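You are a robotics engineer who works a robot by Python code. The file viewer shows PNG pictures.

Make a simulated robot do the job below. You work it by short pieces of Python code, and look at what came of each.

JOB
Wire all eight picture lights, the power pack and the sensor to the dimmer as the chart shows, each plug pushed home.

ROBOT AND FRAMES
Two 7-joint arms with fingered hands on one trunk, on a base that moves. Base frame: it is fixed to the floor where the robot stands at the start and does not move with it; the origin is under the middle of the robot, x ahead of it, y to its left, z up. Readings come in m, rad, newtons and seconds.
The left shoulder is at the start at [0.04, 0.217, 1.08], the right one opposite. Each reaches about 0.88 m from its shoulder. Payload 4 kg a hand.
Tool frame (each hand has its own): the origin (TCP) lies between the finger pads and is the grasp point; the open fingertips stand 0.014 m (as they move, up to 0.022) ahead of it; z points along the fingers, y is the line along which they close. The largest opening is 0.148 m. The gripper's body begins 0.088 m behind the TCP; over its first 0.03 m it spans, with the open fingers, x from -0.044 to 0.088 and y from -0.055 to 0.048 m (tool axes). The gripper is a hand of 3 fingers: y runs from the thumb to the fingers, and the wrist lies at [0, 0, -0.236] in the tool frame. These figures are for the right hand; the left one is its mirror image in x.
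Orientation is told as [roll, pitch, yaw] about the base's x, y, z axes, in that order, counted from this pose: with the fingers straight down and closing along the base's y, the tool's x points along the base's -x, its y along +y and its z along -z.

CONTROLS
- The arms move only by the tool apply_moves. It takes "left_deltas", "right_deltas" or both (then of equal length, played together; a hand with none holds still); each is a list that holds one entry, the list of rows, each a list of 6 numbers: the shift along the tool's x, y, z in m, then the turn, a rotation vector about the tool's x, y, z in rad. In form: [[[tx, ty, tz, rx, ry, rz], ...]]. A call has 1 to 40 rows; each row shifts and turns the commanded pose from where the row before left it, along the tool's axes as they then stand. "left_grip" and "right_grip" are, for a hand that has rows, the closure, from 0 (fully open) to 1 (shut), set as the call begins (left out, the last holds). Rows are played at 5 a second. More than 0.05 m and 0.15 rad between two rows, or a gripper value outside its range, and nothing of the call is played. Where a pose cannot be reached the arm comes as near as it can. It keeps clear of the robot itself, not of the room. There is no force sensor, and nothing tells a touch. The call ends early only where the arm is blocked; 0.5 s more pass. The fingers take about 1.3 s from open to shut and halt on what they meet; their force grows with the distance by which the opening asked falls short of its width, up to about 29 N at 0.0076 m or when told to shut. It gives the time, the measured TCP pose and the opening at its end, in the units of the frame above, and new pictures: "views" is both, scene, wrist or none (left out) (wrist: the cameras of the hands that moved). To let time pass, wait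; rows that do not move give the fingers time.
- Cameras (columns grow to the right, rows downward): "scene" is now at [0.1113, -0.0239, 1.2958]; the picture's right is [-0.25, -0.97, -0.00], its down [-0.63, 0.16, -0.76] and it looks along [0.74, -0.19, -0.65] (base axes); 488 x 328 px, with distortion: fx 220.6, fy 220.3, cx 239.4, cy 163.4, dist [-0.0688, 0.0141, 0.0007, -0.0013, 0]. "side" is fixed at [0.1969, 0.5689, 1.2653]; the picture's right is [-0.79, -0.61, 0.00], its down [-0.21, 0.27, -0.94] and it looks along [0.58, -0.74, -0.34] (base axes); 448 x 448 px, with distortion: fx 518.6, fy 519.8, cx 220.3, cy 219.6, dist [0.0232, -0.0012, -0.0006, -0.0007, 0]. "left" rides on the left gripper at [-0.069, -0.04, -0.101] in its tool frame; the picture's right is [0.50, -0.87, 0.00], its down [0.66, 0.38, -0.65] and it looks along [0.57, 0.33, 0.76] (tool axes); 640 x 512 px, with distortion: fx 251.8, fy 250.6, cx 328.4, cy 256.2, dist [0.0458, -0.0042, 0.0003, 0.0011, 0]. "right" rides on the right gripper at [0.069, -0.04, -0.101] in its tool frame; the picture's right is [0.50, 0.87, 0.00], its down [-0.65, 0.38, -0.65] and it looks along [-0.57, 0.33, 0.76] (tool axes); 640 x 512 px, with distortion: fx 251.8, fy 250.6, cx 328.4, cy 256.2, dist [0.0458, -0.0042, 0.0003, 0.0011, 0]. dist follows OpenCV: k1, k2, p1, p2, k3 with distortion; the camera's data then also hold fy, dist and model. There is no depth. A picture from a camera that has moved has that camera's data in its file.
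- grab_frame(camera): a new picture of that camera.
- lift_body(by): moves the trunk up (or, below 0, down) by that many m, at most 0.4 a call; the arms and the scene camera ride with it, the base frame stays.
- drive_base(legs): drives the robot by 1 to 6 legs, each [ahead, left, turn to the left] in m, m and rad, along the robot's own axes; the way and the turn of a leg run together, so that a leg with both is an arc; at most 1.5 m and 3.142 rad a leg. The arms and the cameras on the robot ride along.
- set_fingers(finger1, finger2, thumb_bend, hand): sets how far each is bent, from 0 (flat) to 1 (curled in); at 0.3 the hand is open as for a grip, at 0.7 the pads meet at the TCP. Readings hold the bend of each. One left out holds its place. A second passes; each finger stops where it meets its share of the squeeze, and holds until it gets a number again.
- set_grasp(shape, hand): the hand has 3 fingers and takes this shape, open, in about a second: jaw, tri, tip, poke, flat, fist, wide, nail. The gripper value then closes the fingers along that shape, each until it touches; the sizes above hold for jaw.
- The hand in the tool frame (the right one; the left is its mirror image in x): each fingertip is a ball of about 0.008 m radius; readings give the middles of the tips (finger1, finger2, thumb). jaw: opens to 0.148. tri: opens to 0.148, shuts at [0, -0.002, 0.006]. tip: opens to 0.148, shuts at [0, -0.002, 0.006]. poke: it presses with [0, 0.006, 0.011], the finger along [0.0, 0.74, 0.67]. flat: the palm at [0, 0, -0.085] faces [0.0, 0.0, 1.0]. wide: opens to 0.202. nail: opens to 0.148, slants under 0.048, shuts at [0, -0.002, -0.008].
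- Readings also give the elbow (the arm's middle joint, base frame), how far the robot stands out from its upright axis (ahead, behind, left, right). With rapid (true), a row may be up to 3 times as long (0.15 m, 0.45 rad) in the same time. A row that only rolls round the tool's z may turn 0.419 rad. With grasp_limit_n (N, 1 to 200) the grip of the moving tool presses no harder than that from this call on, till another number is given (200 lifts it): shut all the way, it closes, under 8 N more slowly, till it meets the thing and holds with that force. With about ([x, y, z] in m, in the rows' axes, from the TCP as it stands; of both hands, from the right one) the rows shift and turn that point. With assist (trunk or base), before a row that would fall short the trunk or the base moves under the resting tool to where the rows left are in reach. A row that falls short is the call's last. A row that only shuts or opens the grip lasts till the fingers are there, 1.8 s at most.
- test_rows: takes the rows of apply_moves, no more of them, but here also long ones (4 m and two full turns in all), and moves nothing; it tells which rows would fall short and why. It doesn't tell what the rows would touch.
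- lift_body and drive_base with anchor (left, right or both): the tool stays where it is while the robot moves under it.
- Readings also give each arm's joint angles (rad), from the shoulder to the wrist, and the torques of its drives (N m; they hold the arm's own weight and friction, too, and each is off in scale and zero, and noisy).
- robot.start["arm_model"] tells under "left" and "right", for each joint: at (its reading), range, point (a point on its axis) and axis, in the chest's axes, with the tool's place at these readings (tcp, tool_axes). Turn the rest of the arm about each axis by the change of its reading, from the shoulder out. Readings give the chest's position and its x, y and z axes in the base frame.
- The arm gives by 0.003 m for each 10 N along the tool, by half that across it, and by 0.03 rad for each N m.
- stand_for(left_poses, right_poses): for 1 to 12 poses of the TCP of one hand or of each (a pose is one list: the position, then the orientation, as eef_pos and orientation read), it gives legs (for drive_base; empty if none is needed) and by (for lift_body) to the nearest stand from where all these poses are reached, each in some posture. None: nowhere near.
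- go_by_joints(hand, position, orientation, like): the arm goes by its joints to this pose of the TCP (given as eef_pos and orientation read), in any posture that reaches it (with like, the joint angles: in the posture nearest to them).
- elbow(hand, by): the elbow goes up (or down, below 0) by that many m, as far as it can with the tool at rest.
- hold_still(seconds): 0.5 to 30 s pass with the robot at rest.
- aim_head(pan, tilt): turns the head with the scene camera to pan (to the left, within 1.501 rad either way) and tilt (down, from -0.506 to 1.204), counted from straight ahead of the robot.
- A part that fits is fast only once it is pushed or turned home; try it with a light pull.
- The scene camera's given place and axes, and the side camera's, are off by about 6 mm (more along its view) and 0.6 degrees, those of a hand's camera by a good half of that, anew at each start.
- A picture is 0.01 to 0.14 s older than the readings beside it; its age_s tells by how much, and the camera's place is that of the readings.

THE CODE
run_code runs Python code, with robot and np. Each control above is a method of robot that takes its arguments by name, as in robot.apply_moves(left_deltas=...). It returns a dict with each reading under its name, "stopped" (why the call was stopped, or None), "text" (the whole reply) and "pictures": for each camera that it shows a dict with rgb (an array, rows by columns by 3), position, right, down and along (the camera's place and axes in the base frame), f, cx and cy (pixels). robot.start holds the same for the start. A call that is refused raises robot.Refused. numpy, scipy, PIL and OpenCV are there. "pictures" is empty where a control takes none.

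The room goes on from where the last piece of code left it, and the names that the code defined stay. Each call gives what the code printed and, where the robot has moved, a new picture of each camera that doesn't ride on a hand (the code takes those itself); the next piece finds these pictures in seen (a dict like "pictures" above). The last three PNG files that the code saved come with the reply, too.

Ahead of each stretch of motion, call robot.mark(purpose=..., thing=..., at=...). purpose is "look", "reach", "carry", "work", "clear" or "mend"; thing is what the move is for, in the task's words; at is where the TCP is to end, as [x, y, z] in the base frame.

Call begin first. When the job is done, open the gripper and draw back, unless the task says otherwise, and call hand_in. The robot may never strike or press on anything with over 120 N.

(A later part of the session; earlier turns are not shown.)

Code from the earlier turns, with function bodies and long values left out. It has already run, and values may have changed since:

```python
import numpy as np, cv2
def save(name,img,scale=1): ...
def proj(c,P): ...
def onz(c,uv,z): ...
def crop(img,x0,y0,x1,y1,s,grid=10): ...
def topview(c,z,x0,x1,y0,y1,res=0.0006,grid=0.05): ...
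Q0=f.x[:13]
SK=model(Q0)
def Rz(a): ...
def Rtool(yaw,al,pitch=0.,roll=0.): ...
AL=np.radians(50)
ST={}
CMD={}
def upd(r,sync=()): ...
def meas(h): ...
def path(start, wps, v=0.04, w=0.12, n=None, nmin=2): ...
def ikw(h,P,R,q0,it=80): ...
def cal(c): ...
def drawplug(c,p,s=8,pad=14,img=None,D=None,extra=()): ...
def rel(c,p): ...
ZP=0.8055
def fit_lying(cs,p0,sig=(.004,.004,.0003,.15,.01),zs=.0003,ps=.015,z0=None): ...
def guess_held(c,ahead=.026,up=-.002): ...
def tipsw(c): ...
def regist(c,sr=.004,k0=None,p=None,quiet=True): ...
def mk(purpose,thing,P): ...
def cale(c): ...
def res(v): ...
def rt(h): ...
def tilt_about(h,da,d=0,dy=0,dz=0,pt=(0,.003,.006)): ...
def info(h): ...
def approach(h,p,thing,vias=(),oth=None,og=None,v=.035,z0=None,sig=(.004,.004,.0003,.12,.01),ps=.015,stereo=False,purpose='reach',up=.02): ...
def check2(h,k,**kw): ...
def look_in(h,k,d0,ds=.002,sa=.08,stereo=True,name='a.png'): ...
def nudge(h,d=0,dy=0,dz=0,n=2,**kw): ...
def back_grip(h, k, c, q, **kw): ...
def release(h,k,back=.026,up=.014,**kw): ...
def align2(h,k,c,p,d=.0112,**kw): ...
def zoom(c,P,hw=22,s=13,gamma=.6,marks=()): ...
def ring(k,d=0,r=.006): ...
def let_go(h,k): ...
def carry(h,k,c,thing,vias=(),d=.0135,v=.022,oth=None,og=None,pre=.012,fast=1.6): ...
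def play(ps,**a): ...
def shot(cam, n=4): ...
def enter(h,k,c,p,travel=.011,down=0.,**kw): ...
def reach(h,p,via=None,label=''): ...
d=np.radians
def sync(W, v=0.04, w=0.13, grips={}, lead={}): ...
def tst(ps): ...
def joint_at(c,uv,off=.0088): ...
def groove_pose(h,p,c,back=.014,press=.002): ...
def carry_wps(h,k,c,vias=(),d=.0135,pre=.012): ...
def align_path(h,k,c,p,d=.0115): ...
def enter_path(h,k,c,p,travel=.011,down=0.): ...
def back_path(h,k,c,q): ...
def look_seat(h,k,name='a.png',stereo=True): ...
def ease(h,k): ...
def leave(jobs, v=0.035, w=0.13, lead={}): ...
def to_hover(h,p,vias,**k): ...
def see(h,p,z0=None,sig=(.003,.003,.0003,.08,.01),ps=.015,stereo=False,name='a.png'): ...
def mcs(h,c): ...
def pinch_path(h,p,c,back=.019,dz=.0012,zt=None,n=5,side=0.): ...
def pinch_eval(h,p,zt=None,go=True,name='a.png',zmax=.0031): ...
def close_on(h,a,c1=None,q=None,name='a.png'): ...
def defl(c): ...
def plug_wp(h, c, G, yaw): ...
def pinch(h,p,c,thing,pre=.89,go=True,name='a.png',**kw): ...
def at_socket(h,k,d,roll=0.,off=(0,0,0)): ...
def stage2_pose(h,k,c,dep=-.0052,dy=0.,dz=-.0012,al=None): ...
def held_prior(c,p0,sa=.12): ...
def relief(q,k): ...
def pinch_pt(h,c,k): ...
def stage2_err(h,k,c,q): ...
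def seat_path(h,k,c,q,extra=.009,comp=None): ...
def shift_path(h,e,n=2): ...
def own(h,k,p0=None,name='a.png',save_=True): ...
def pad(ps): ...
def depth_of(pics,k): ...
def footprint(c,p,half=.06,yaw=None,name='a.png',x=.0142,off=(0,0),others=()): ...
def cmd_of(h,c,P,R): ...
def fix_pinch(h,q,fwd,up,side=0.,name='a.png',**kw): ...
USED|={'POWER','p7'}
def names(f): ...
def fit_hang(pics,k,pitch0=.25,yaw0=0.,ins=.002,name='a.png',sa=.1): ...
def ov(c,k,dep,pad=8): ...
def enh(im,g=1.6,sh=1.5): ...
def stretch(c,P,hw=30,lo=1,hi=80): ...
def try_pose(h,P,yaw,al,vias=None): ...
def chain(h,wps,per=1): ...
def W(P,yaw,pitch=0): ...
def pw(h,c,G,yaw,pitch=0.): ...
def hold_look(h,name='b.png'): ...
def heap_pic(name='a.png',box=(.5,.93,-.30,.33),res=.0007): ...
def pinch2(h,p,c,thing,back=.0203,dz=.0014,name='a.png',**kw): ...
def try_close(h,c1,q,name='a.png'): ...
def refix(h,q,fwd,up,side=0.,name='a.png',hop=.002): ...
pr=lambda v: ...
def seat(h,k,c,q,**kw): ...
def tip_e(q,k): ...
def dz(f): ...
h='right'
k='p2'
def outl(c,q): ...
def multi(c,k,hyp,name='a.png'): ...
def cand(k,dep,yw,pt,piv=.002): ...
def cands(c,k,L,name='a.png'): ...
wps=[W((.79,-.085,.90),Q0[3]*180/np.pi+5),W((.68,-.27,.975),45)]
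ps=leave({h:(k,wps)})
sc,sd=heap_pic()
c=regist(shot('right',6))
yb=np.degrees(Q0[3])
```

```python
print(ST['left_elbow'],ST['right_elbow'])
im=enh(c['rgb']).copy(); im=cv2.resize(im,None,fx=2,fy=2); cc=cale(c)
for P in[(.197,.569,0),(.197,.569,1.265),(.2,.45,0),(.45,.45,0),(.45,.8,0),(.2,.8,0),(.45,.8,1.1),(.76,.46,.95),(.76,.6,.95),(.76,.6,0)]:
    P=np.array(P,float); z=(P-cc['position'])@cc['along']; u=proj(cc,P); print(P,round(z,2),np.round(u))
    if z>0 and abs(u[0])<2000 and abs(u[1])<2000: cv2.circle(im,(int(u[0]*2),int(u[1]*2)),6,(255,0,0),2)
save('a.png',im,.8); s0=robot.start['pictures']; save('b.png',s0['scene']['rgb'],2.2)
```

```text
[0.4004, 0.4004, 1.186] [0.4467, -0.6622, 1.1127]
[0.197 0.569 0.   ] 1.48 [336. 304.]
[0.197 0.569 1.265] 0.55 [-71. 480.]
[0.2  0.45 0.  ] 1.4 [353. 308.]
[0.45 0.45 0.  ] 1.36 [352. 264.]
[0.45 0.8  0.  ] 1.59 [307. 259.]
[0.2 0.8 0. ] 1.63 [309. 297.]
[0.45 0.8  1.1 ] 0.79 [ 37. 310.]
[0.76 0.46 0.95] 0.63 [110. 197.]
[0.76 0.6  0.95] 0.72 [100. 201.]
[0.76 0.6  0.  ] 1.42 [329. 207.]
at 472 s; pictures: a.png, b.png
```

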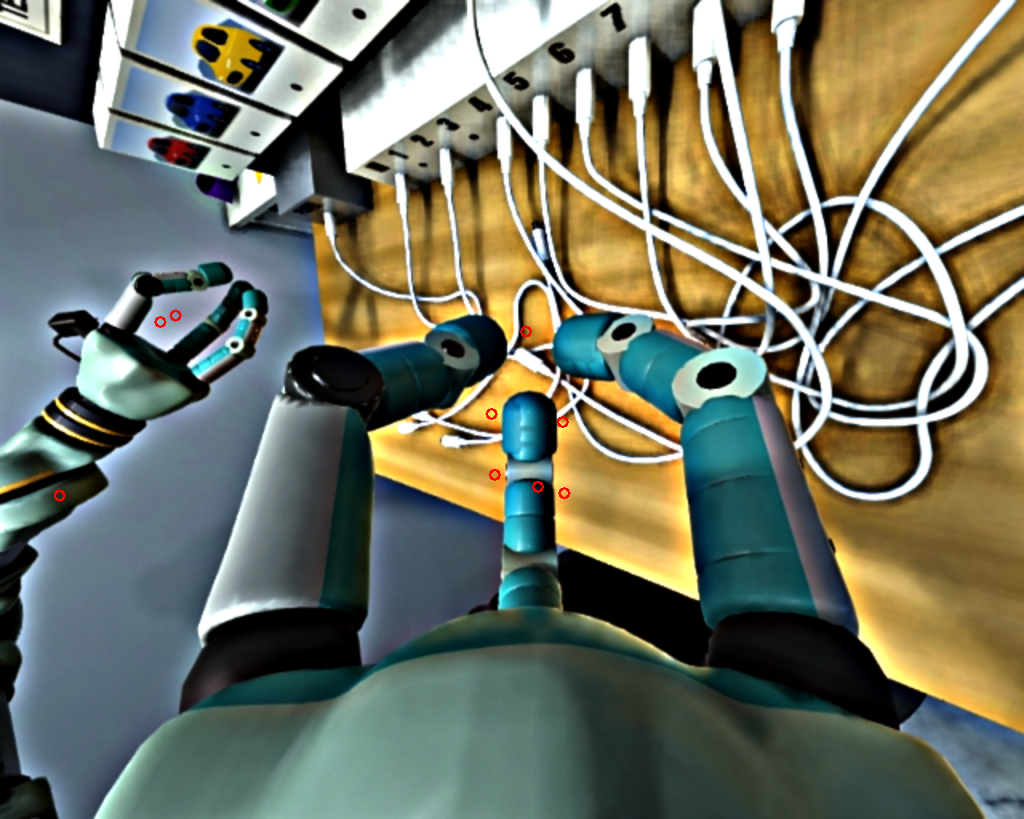

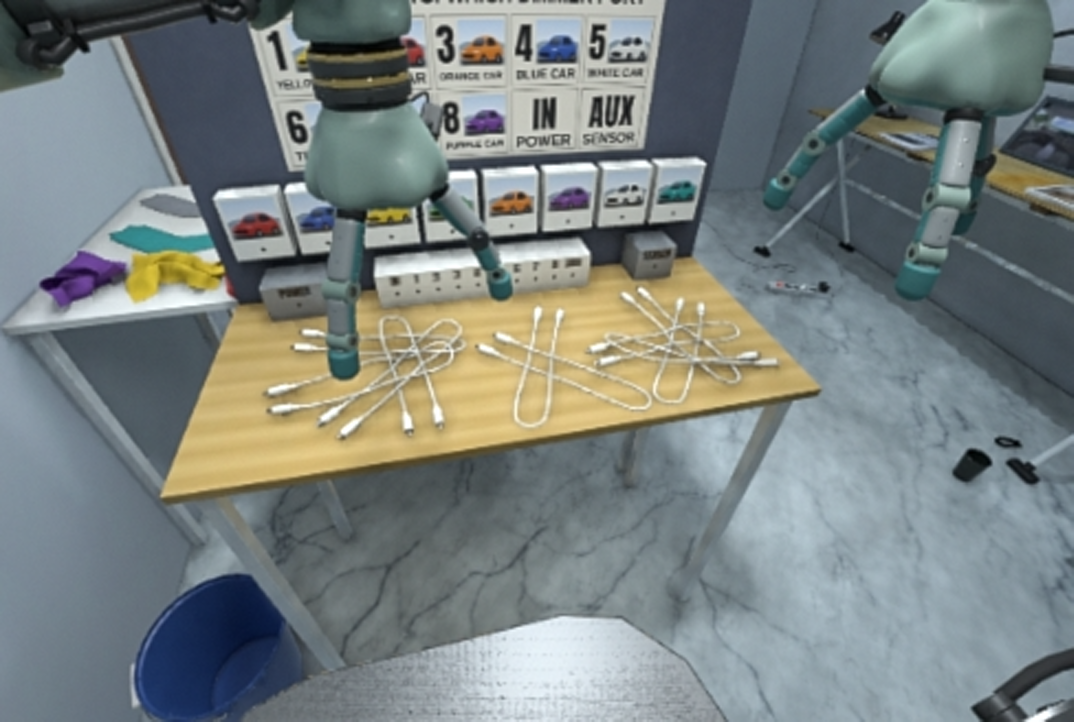

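```python
c0=dict(s0['scene']); c0['cam']='scene'
for nm,uv,z in(('wall foot',(190,555),0),('wall foot2',(175,590),0),('leg foot cart',(200,540),0),('bucket bottom',(255,670),0.01),('rim far',(230,574),.28),('rim left',(135,680),.28),('rim right',(300,660),.28),('rim far',(230,574),.22),('rim left',(135,680),.22),('rim right',(300,660),.22),('table leg',(335,665),0),('table corner',(165,495),.8),('leg top',(220,503),.77),('far leg foot',(342,533),0),('base corner',(560,617),.3),('base corner2',(620,617),.3)):
    print(nm,z,np.round(onz(c0,np.array(uv)/2.2,z),3))
print({k_:v for k_,v in robot.start.items() if 'stand' in k_ or 'elbow' in k_})
save('a.png',crop(c0['rgb'],0,200,200,328,6)); save('b.png',crop(sc['rgb'],0,200,244,328,5))
```

```text
wall foot 0 [0.983 0.749 0.   ]
wall foot2 0 [0.882 0.765 0.   ]
leg foot cart 0 [1.027 0.731 0.   ]
bucket bottom 0.01 [0.622 0.515 0.01 ]
rim far 0.28 [0.727 0.483 0.28 ]
rim left 0.28 [0.546 0.624 0.28 ]
rim right 0.28 [0.514 0.319 0.28 ]
rim far 0.22 [0.763 0.513 0.22 ]
rim left 0.22 [0.572 0.663 0.22 ]
rim right 0.22 [0.538 0.339 0.22 ]
table leg 0 [0.594 0.329 0.   ]
table corner 0.8 [0.536 0.323 0.8  ]
leg top 0.77 [0.532 0.269 0.77 ]
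far leg foot 0 [0.955 0.319 0.   ]
base corner 0.3 [ 0.466 -0.183  0.3  ]
base corner2 0.3 [ 0.435 -0.297  0.3  ]
{'left_elbow': [0.3532, 0.2507, 1.2638], 'right_elbow': [0.0876, -0.4145, 1.3851], 'stands out': [0.547, 0.276, 0.313, 0.488]}
at 472 s; pictures: a.png, b.png
```

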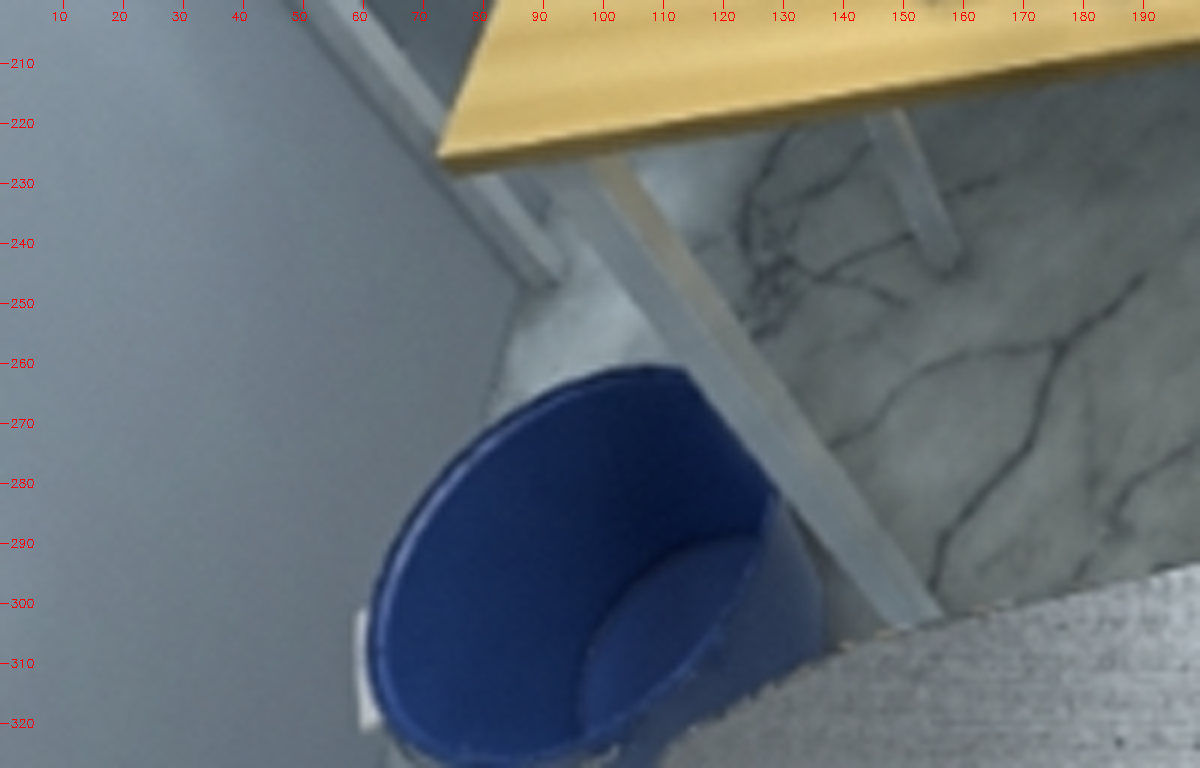

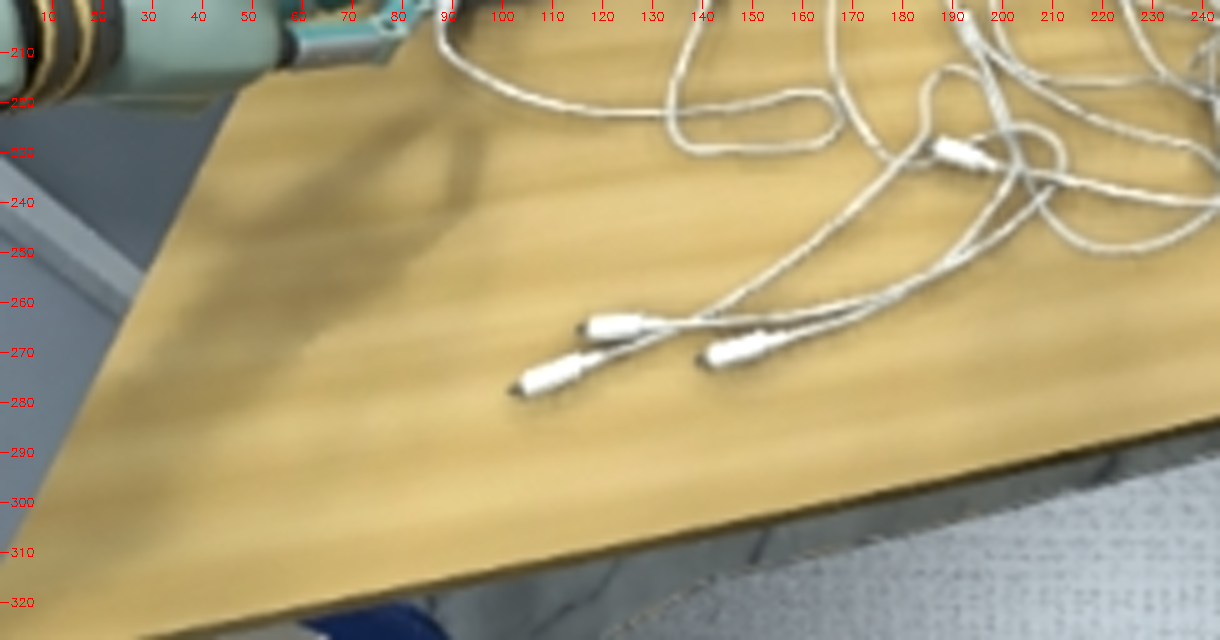

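```python
b0=np.array([.204,-.145,0])
def inv_stand(P,y,bx,by,a): return W(b0+Rz(-a)@(np.array(P)-[bx,by,0]),y-np.degrees(a))
LL=(((.62,.04,.85),85),((.62,.05,.808),85),((.69,.15,.808),60),((.76,.2,.87),25),((.84,.222,.925),yb),((.885,.222,.922),yb),((.8,.1,.92),30),((.6,.07,.808),100),((.6,-.02,.808),95),((.84,-.02,.83),yb),((.87,.012,.922),yb),((.76,-.135,.808),15),((.87,.117,.922),yb),((.69,-.125,.808),45),((.84,-.09,.83),yb),((.83,-.235,.83),yb),((.87,-.093,.922),yb))
for bx,by,a in((.204,.045,.26),(.204,.045,.15)):
    L=[inv_stand(P,y,bx,by,a) for P,y in LL]; chain('right',L[:9]); chain('right',L[9:])
    q_=np.array(ST['right_joint angles']); out=[]
    for (P,R),l in zip(L,LL):
        q_,e_=ikw('right',P,R,q_); out.append((l[0][:2],np.round(q_[[3,5]],2).tolist(),round(e_,4)))
    print(out)
print([ (j['range']) for j in robot.start['arm_model']['right']['joints']] if 'joints' in robot.start['arm_model']['right'] else robot.start['arm_model']['right'].keys())
```

```text
9 every row is in reach
8 every row is in reach
[((0.62, 0.04), [2.26, -0.5], np.float64(0.0004)), ((0.62, 0.05), [2.18, -0.45], np.float64(0.0)), ((0.69, 0.15), [2.09, -1.05], np.float64(0.0)), ((0.76, 0.2), [1.92, -1.9], np.float64(0.0)), ((0.84, 0.222), [1.44, -2.19], np.float64(0.0)), ((0.885, 0.222), [1.25, -1.94], np.float64(0.0001)), ((0.8, 0.1), [2.07, -1.7], np.float64(0.0001)), ((0.6, 0.07), [2.08, -2.69], np.float64(0.0009)), ((0.6, -0.02), [2.13, -2.7], np.float64(0.0002)), ((0.84, -0.02), [1.94, -1.58], np.float64(0.0002)), ((0.87, 0.012), [1.89, -1.84], np.float64(0.0002)), ((0.76, -0.135), [2.24, -1.88], np.float64(0.0002)), ((0.87, 0.117), [1.66, -1.83], np.float64(0.0002)), ((0.69, -0.125), [2.25, -1.98], np.float64(0.0278)), ((0.84, -0.09), [2.01, -1.71], np.float64(0.0)), ((0.83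, -0.235), [2.03, -1.81], np.float64(0.0)), ((0.87, -0.093), [2.01, -2.04], np.float64(0.0))]
9 every row is in reach
8 every row is in reach
[((0.62, 0.04), [2.18, -0.35], np.float64(0.0002)), ((0.62, 0.05), [2.1, -0.34], np.float64(0.0001)), ((0.69, 0.15), [2.0, -0.99], np.float64(0.0)), ((0.76, 0.2), [1.83, -1.8], np.float64(0.0)), ((0.84, 0.222), [1.31, -2.05], np.float64(0.0)), ((0.885, 0.222), [1.1, -1.8], np.float64(0.0001)), ((0.8, 0.1), [1.97, -1.61], np.float64(0.0001)), ((0.6, 0.07), [2.0, -2.75], np.float64(0.0002)), ((0.6, -0.02), [2.06, -2.73], np.float64(0.0002)), ((0.84, -0.02), [1.84, -1.56], np.float64(0.0002)), ((0.87, 0.012), [1.79, -1.83], np.float64(0.0002)), ((0.76, -0.135), [2.17, -1.84], np.float64(0.0)), ((0.87, 0.117), [1.55, -1.83], np.float64(0.0002)), ((0.69, -0.125), [2.2, -1.54], np.float64(0.0082)), ((0.84, -0.09), [1.92, -1.75], np.float64(0.0)), ((0.83, -0.235), [1.96, -1.67], np.float64(0.0)), ((0.87, -0.093), [1.91, -2.06], np.float64(0.0))]
dict_keys(['at', 'range', 'point', 'axis', 'slides', 'tcp', 'tool_axes'])
at 472 s; pictures: scene, side
```

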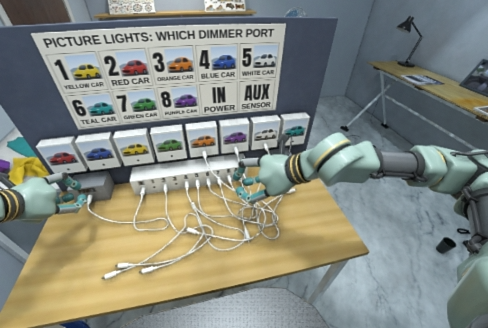

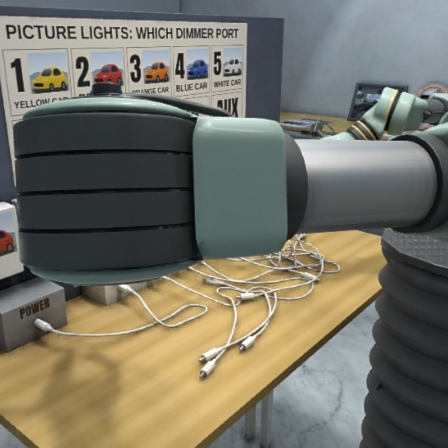

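```python
mk('reach','cable end for the red light: step left',(.696,.045,.975))
r=upd(robot.elbow(hand='left',by=-.2)); print(r['text'][:400]); print(ST['left_elbow'],ST['stands out'],np.round(meas('left')[0]-CMD['left'][0],4))
```

```text
time_s: 474.9
left_eef_pos: [0.7601, 0.1491, 0.9503]
left_orientation: [-0.865, 0.0, 1.224]
left_finger_gap: 0.0163
left_shape: jaw
left_bend: [0.65, 0.65, 0.66]
left_fingertips: [[-0.0152, 0.0081, 0.006], [0.0155, 0.0097, 0.006], [-0.0005, -0.0166, 0.006]]
left_joint angles: [0.597, 0.958, -0.398, 2.122, 1.347, -1.487, -2.316]
left_joint torques: [10.47, 9.0, 4.93, 2.09, -0.5, 0.38, -0.11]
left_e
[0.3897, 0.3625, 0.9826] [0.585, 0.276, 0.59, 0.584] [ 0.0001 -0.0009  0.0003]
at 475 s; pictures: scene, side
```

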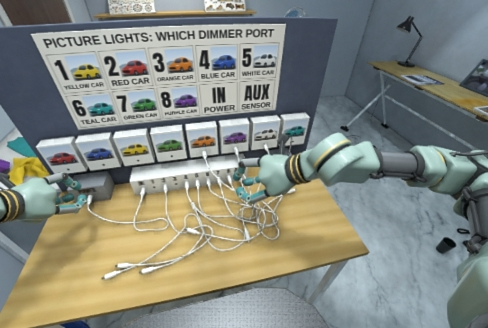

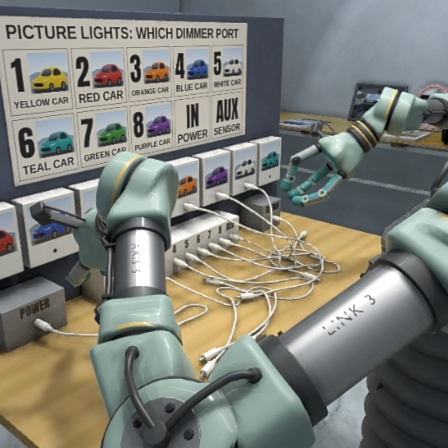

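```python
cc0=cal(c0)
for nm,uv,z in(('wall foot',(86,249),0),('wall foot2',(81.5,269),0),('wall foot3',(64,325),0),('far leg foot',(156,244),0),('table corner',(73.5,225),.7995),('bucket bottom far',(122,289),0.005),('bucket bottom left',(96.5,315),0.005)):
    print(nm,z,np.round(onz(cc0,np.array(uv,float),z),3))
save('a.png',crop(enh(c0['rgb'],1.3),30,230,130,328,9))
```

```text
wall foot 0 [0.991 0.738 0.   ]
wall foot2 0 [0.859 0.733 0.   ]
wall foot3 0 [0.571 0.746 0.   ]
far leg foot 0 [0.931 0.301 0.   ]
table corner 0.7995 [0.525 0.32  0.799]
bucket bottom far 0.005 [0.688 0.479 0.005]
bucket bottom left 0.005 [0.582 0.592 0.005]
at 475 s; pictures: a.png
```

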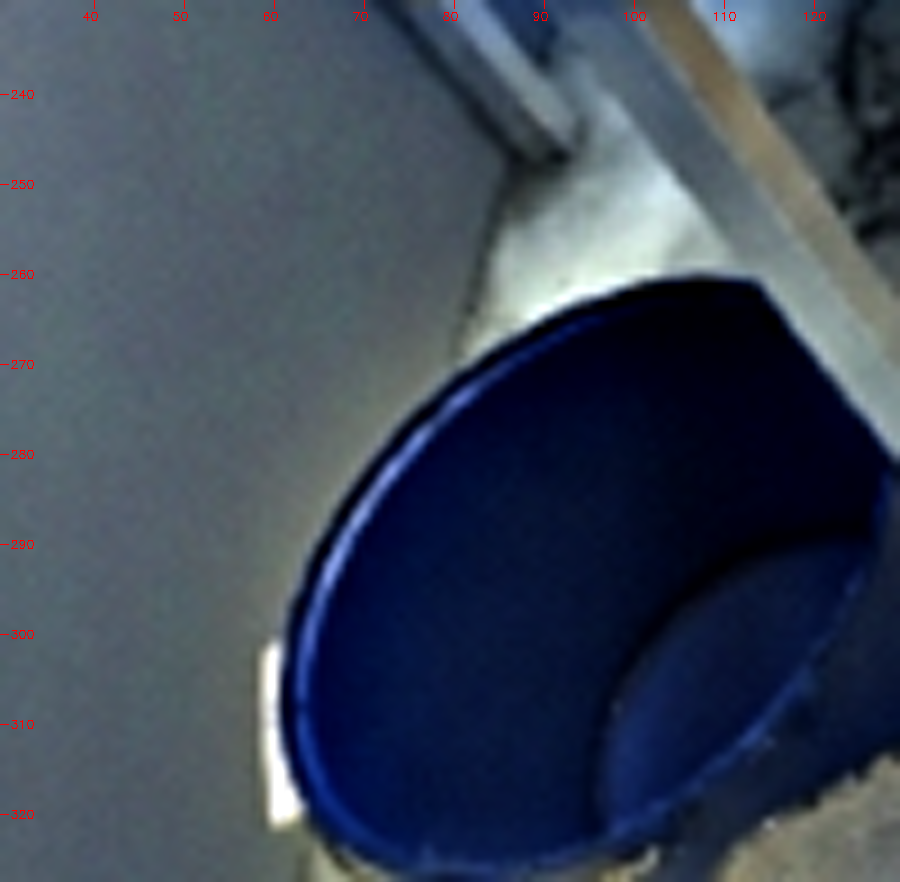

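```python
r=upd(robot.drive_base(legs=[[.024,.184,.26]])); print(r.get('stopped'),{k_:ST[k_] for k_ in ST if 'chest' in k_ or 'base' in k_ or 'eef' in k_ or 'elbow' in k_}); 
print([l for l in r['text'].split('\n') if 'base' in l.lower()][:5])
old=dict(CMD)
for hh in CMD: CMD[hh]=meas(hh)
c=regist(shot('right',5),sr=.008); cl=regist(shot('left',5),sr=.008)
def marks(c):
    im=cv2.resize(c['rgb'],None,fx=1.4,fy=1.4); cc=cal(c)
    for k_ in SK:
        if (SK[k_]-cc['position'])@cc['along']>.03:
            u=proj(cc,SK[k_]); 
            if abs(u[0])<2000 and abs(u[1])<2000: cv2.circle(im,(int((u[0]+.5)*1.4),int((u[1]+.5)*1.4)),7,(255,0,0),1,cv2.LINE_AA)
    return im
save('a.png',np.hstack([marks(c),marks(cl)]))
```

```text
None {'left_eef_pos': [0.6648, 0.4699, 0.9491], 'left_elbow': [0.2501, 0.5783, 0.9854], 'right_eef_pos': [0.6954, 0.0426, 0.9757], 'right_elbow': [0.5698, -0.3937, 1.111], 'chest position': [0.2048, 0.0438, 1.1494], 'chest axes': [[0.9661, 0.2582, -0.0038], [-0.2582, 0.9661, -0.0016], [0.0032, 0.0025, 1.0]]}
[]
   right  dropped [] e [0. 0. 0. 0. 0. 0.]
   left red dropped [] e [ 0.   0.3  0.  -0.7  0.1  0.5]
at 477 s; pictures: scene, side, a.png
```

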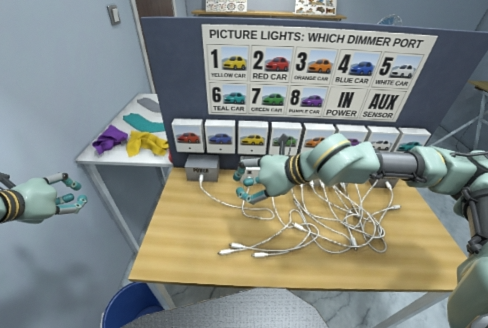

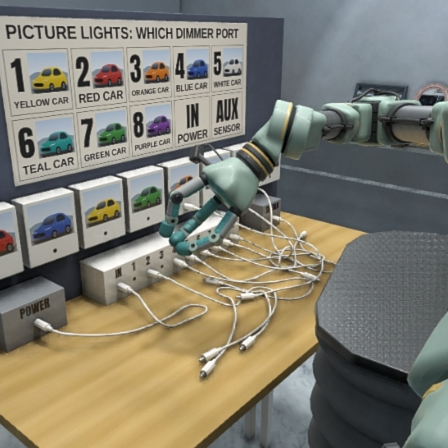

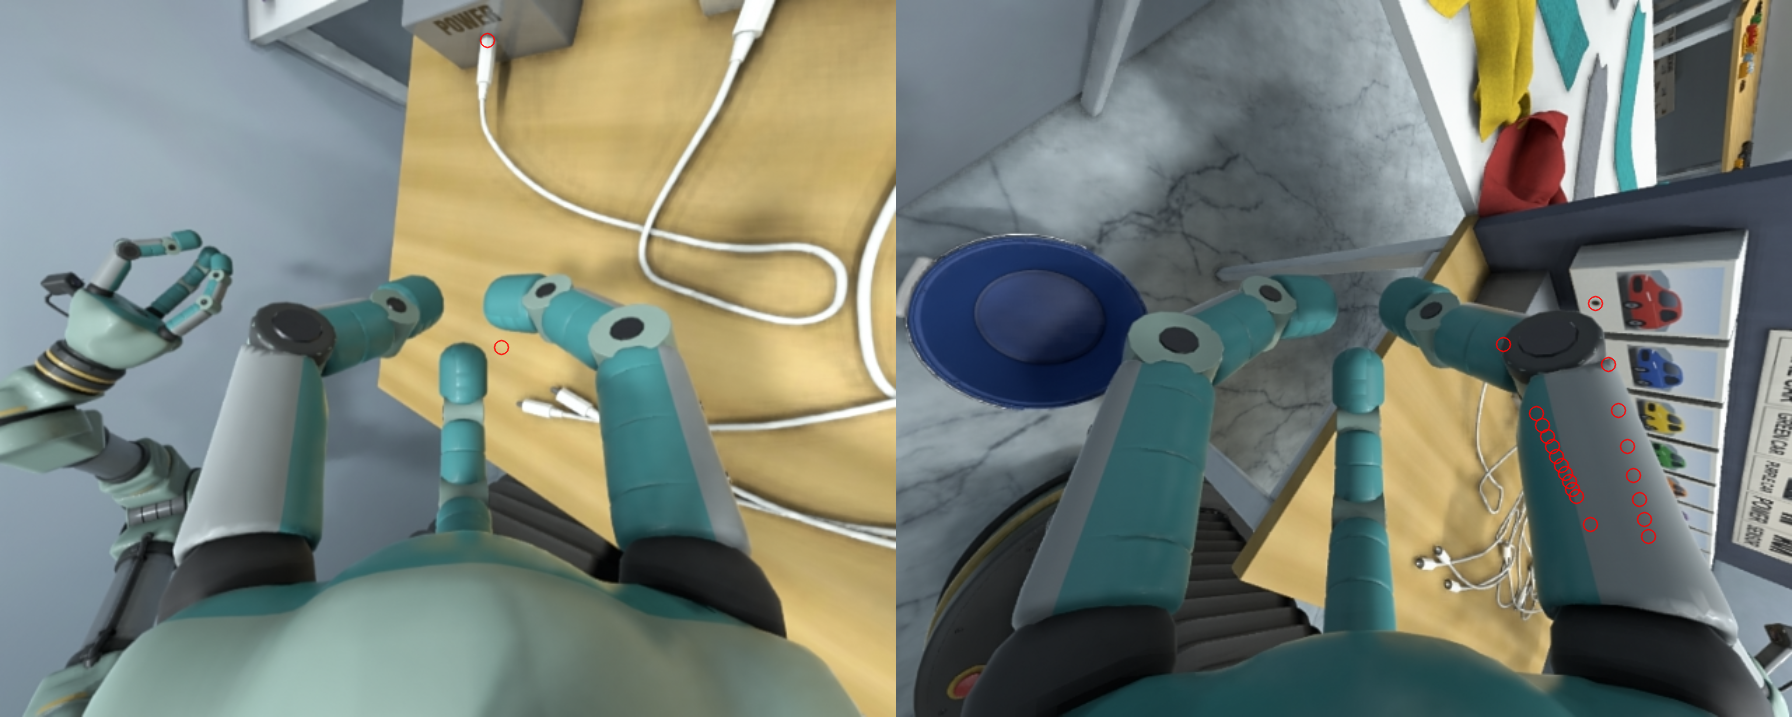

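```python
a_=np.arctan2(.2582,.9661)+.0001
for hh in CMD:
    P=Rz(a_)@(old[hh][0]-[.2054,-.1437,0])+[.2048,.0438,0]; CMD[hh]=(P,Rz(a_)@old[hh][1]); info(hh)
sd=shot('side',8); sc=shot('scene',8)
PL={}
for nm,p0 in(('b',[.622,.068,ZP,d(83),0]),('c',[.597,.097,ZP,d(100),0]),('d',[.593,.007,ZP,d(95),0])):
    PL[nm],cs=fit_lying([sd,c] if nm!='d' else [sd,sc],np.array(p0)); print(nm,np.round(PL[nm][:3],4),np.degrees(PL[nm][3]))
save('a.png',np.hstack([cv2.resize(drawplug(cale(sd),PL[n],pad=14),(500,500)) for n in PL]))
save('b.png',np.hstack([topview(cale(x),ZP,.55,.80,-.22,.16,res=.0005) for x in(sd,sc)]))
```

```text
left t=477.0 m-c [ 0.1 -0.9 -0.9] q [ 0.6   0.96 -0.4   2.12  1.35 -1.49 -2.31]
  right t=477.0 m-c [-0.5 -1.8  0.7] q [ 1.35  1.04 -1.39  2.37  1.26 -1.06 -2.16]
   edges [59, 91] sd mm [0.14 0.25 0.23] deg [0.5 0.6]
front [0.6207 0.0674 0.8056] yaw 81.2 pitch -0.3
b [0.6207 0.0674 0.8056] 81.18776314537196
   edges [55, 83] sd mm [0.19 0.31 0.25] deg [0.5 0.7]
front [0.5974 0.0954 0.8057] yaw 102.3 pitch -0.2
c [0.5974 0.0954 0.8057] 102.29383403869102
   edges [42, 50] sd mm [0.49 0.73 0.34] deg [1.3 0.8]
front [ 0.5933 -0.003   0.8055] yaw 104.4 pitch -0.0
d [ 0.5933 -0.003   0.8055] 104.35864165966679
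at 477 s; pictures: a.png, b.png
```

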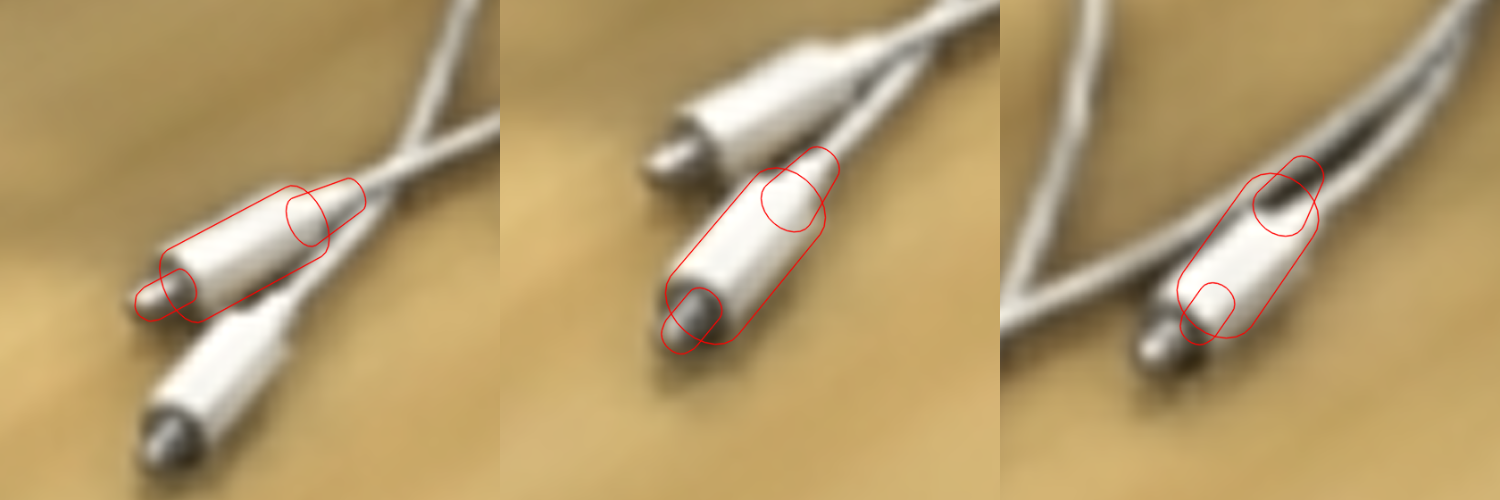

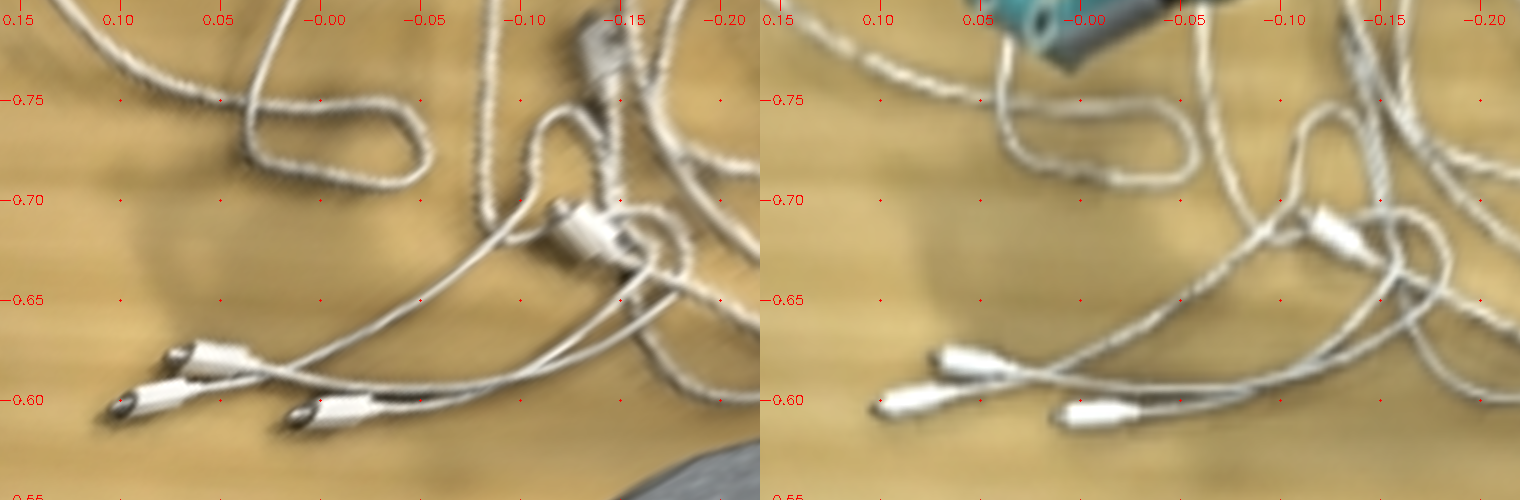

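```python
dz('groove_pose'); dz('grasp_pose'); dz('hover_pose')
wps=to_hover(h,PL['b'],[((.64,.015,.89),.6)])
mk('reach','cable end for the red light',wps[-1][0])
ps={h:path(CMD[h],wps,.035,.13)}
if tst(ps):
    play(ps); c,PL['b']=see(h,PL['b']); save('b.png',topview(cale(c),ZP,.55,.78,-.15,.16,res=.0003))
```

```text
groove_pose (h, p, c, back=0.014, press=0.002) Rtool p 3 BINARY_SUBSCR AL CALL =>R, p; None 3 BINARY_SLICE back Rz p 3 BINARY_SUBSCR CALL None None BUILD_SLICE 0 BUILD_TUPLE BINARY_SUBSCR * - 0 0 0.0102 press - BUILD_LIST + =>G; to_cmd h, c G, R BUILD_LIST (0, 0.005, 0.006) LIST_EXTEND @ - R CALL RETURN_VALUE
grasp_pose (p, back=0.0195, dz=0.0, al=None, yaw=None, zt=None) Rz p 3 BINARY_SUBSCR CALL None None BUILD_SLICE 0 BUILD_TUPLE BINARY_SUBSCR =>X, p; None 3 BINARY_SLICE back, X * - =>G, zt; to L1 ZP to L2 zt dz + G 2 =>; Rtool yaw to L3 p 3 BINARY_SUBSCR to L4 yaw al to L5 AL to L6 al CALL =>R; G, R BUILD_LIST (0, 0.0074, 0.006) LIST_EXTEND @ - R BUILD_TUPLE RETURN_VALUE
hover_pose (p, up=0.02, bk=0.018, **k) grasp_pose p BUILD_TUPLE BUILD_MAP k DICT_MERGE CALL_FUNCTION_EX UNPACK_SEQUENCE =>P, R; P 0 0 up BUILD_LIST + bk Rz p 3 BINARY_SUBSCR CALL None None BUILD_SLICE 0 BUILD_TUPLE BINARY_SUBSCR * - R BUILD_TUPLE RETURN_VALUE
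7 rows: every row is in reach
right fingertips at the last pose, as now bent (base frame): [[0.629, 0.024, 0.824], [0.599, 0.028, 0.824], [0.617, 0.044, 0.844]]
  right t=479.6 m-c [-2.4 -4.2  0.1] q [ 1.04  1.11 -1.56  2.29  1.11 -0.59 -2.84]
   right  dropped [] e [0. 0. 0. 0. 0. 0.]
   edges [100] sd mm [0.15 0.33 0.33] deg [0.5 0.7]
front [0.622  0.0676 0.8053] yaw 81.0 pitch -0.1
at 480 s; pictures: scene, side, a.png, b.png
```

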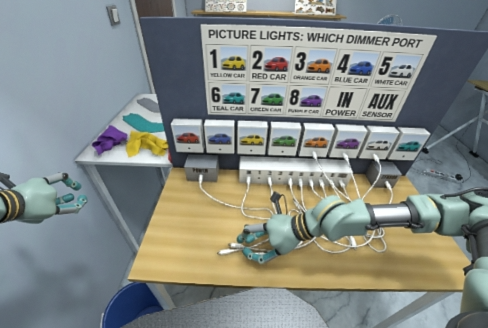

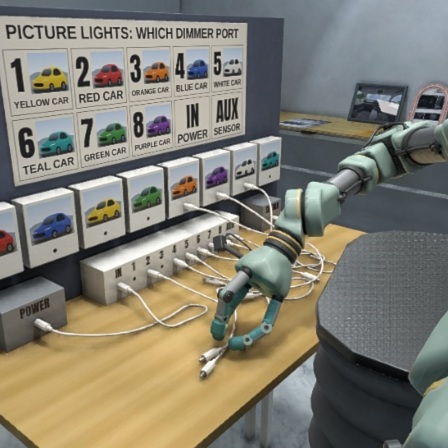

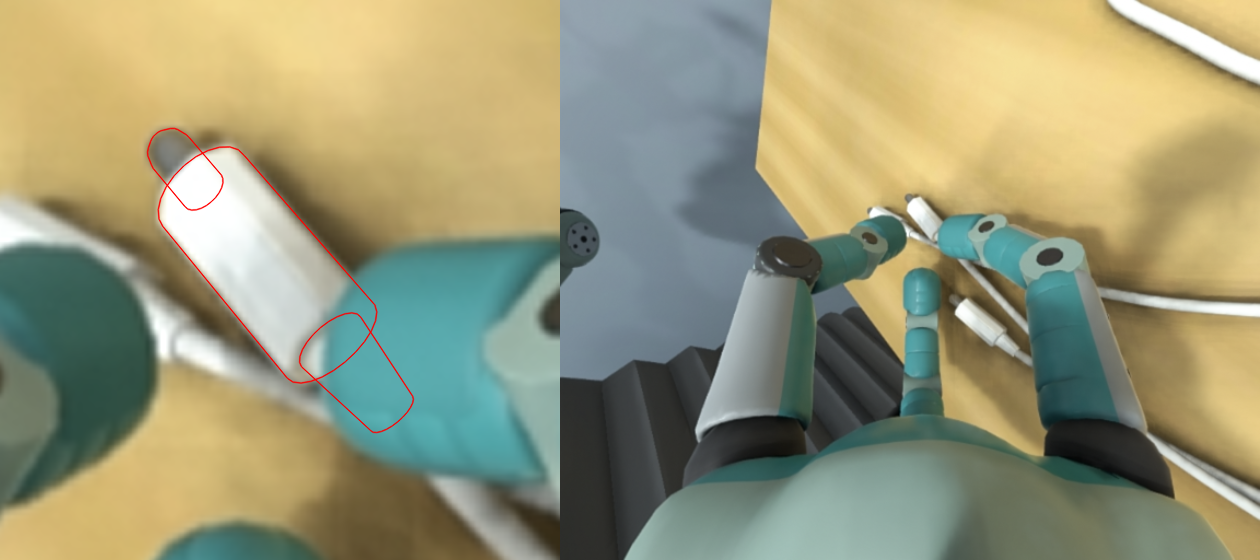

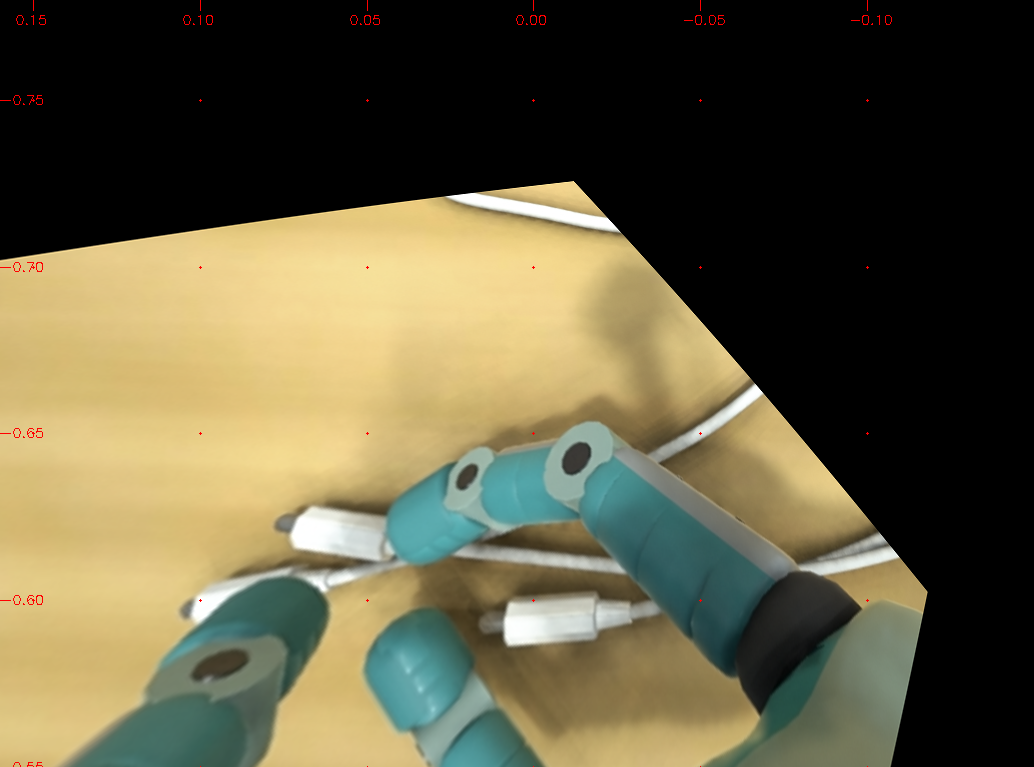

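```python
print('m-c',np.round(mcs(h,c)*1e3,1))
p=PL['b']; G=groove_pose(h,p,c,back=.017,press=.002); mc=mcs(h,c); G=(G[0]+[.5*mc[0],.5*mc[1],mc[2]],G[1])
ps=path(CMD[h],[(G[0]+[0,0,.009],G[1]),G],n=4); mk('reach','cable end for the red light',G[0])
play({h:ps},right_grip=.965); c=regist(shot(h,3)); q,cs=fit_lying([c],p,sig=(.0015,.0015,.0003,.06,.01)); print(rel(c,q),defl(c),rt(h),np.round(mcs(h,c)*1e3,1))
save('a.png',drawplug(cs[0],q,pad=20))
```

```text
m-c [-2.2 -3.5 -2.7]
  right t=480.9 m-c [-1.4 -1.9  2.4] q [ 1.01  1.03 -1.55  2.24  1.06 -0.61 -2.79]
   right  dropped [] e [0. 0. 0. 0. 0. 0.]
   edges [65] sd mm [0.18 0.29 0.31] deg [0.5 0.7]
front [0.6227 0.0688 0.8056] yaw 81.4 pitch 0.4
ahead 17.9 side -0.9 up -11.0 | alpha 49.6 yaw-in-hand -0.2 0.2 r [10.3  7.1] t [-0.1  2.9] z [5.8 3.4] [-0.3 -1.7  0.6]
at 482 s; pictures: scene, side, a.png
```

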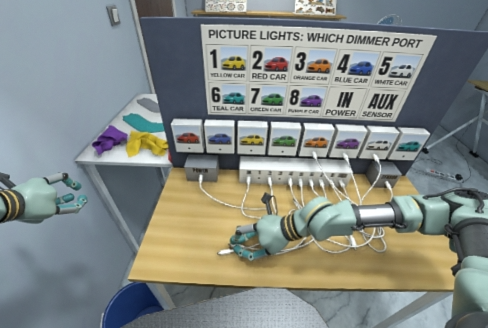

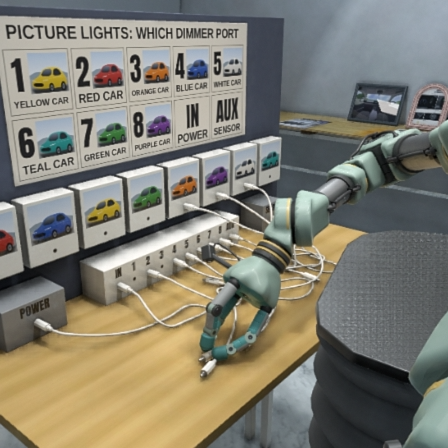

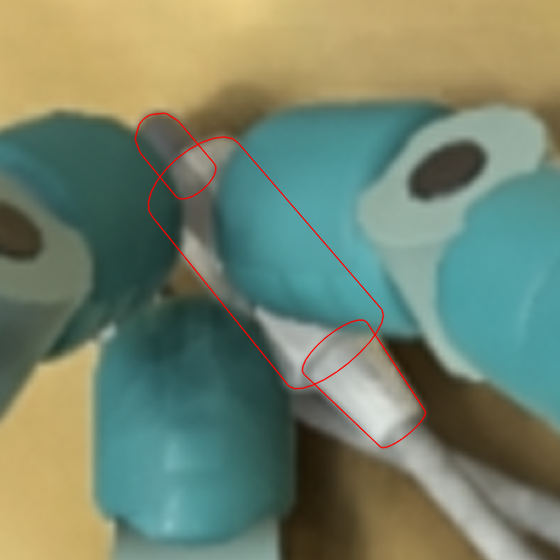

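```python
def gw(h,xy,yaw,dz=0.):
    # command pose with the groove point over xy at the present commanded height
    Pc,Rc=CMD[h]; g=Pc+Rc@[0,.005,.006]; R=Rtool(d(yaw),AL); return np.r_[xy,g[2]+dz]-R@[0,.005,.006],R
print(np.round(CMD[h][0]+CMD[h][1]@[0,.005,.006],4))
wps=[gw(h,(.634,.066),80,-.0008),gw(h,(.655,.105),75,-.0008),gw(h,(.678,.155),69,-.0008)]
mk('carry','cable end for the red light',wps[-1][0])
ps={h:path(CMD[h],wps,.016,.1)}
if tst(ps):
    play(ps); c=regist(shot(h,3)); q,cs=fit_lying([c],guess_held(c,.018,-.011),sig=(.003,.003,.0003,.1,.01)); print(rel(c,q),defl(c),rt(h),np.round(mcs(h,c)*1e3,1))
    save('b.png',drawplug(cs[0],q,pad=20)); sc,sd=heap_pic()
```

```text
[0.6205 0.0526 0.8135]
9 rows: every row is in reach
right fingertips at the last pose, as now bent (base frame): [[0.687, 0.149, 0.813], [0.668, 0.157, 0.812], [0.681, 0.162, 0.825]]
  right t=484.0 m-c [-0.3 -3.4  2.3] q [ 0.98  0.7  -1.41  2.08  0.88 -0.93 -2.32]
   right  dropped [] e [0. 0. 0. 0. 0. 0.]
   edges [67] sd mm [0.13 0.29 0.3 ] deg [0.4 0.7]
front [0.6829 0.1666 0.8055] yaw 72.2 pitch 0.1
ahead 15.7 side 0.5 up -7.4 | alpha 49.8 yaw-in-hand -3.2 -1.2 r [11.5 11.3] t [1.1 0.2] z [7.7 6.4] [-1.  -3.7  0.9]
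at 484 s; pictures: scene, side, b.png, a.png
```

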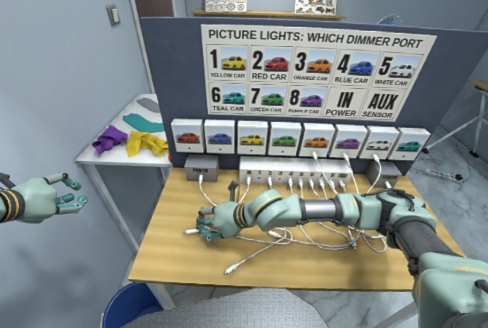

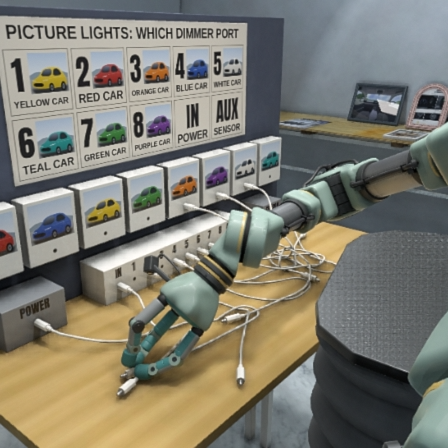

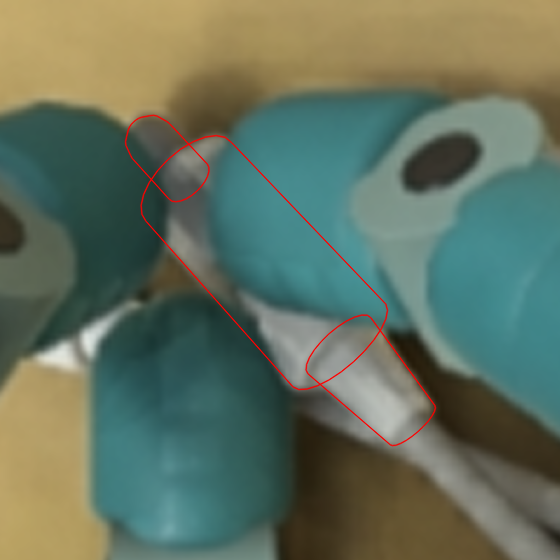

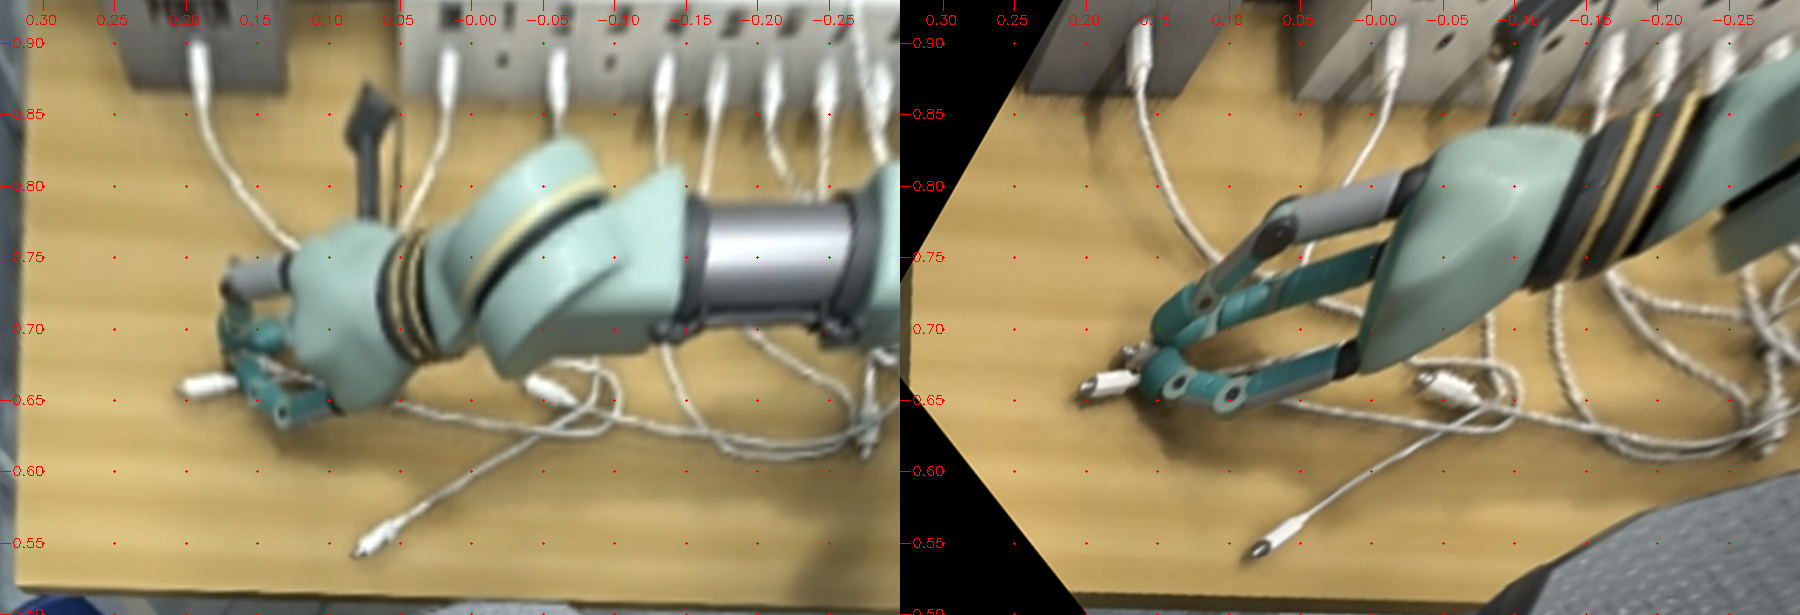

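```python
PL['b']=q
PL['c'],cs=fit_lying([sd,sc],np.array([.657,.197,ZP,d(97),0])); PL['d'],cs=fit_lying([sd,sc],np.array([.546,.075,ZP,d(128),0]))
T=tipsw(c); print(np.round(T,4))
for n in 'bc':
    p=PL[n]; print(n,np.round((T-p[:3])@Rz(p[3])*1e3,1).tolist())
save('a.png',np.hstack([cv2.resize(drawplug(cale(sd),PL['c'],pad=22),(700,700)),cv2.resize(drawplug(cale(c),PL['c'],pad=30),(700,700))]))
save('b.png',c['rgb'],1.8)
```

```text
edges [54, 42] sd mm [0.48 0.51 0.34] deg [1.7 0.8]
front [0.6605 0.1932 0.8054] yaw 98.2 pitch -0.1
   edges [41, 56] sd mm [0.47 0.57 0.33] deg [1.1 0.8]
front [0.5486 0.0736 0.8056] yaw 124.6 pitch 0.3
[[0.6873 0.1489 0.8127]
 [0.6678 0.1548 0.813 ]
 [0.6816 0.1606 0.826 ]]
b [[-15.5, -9.7, 7.2], [-15.8, 10.8, 7.5], [-6.1, -0.6, 20.5]]
c [[-47.7, -20.2, 7.3], [-39.0, -1.7, 7.5], [-35.2, -16.2, 20.5]]
at 484 s; pictures: a.png, b.png
```

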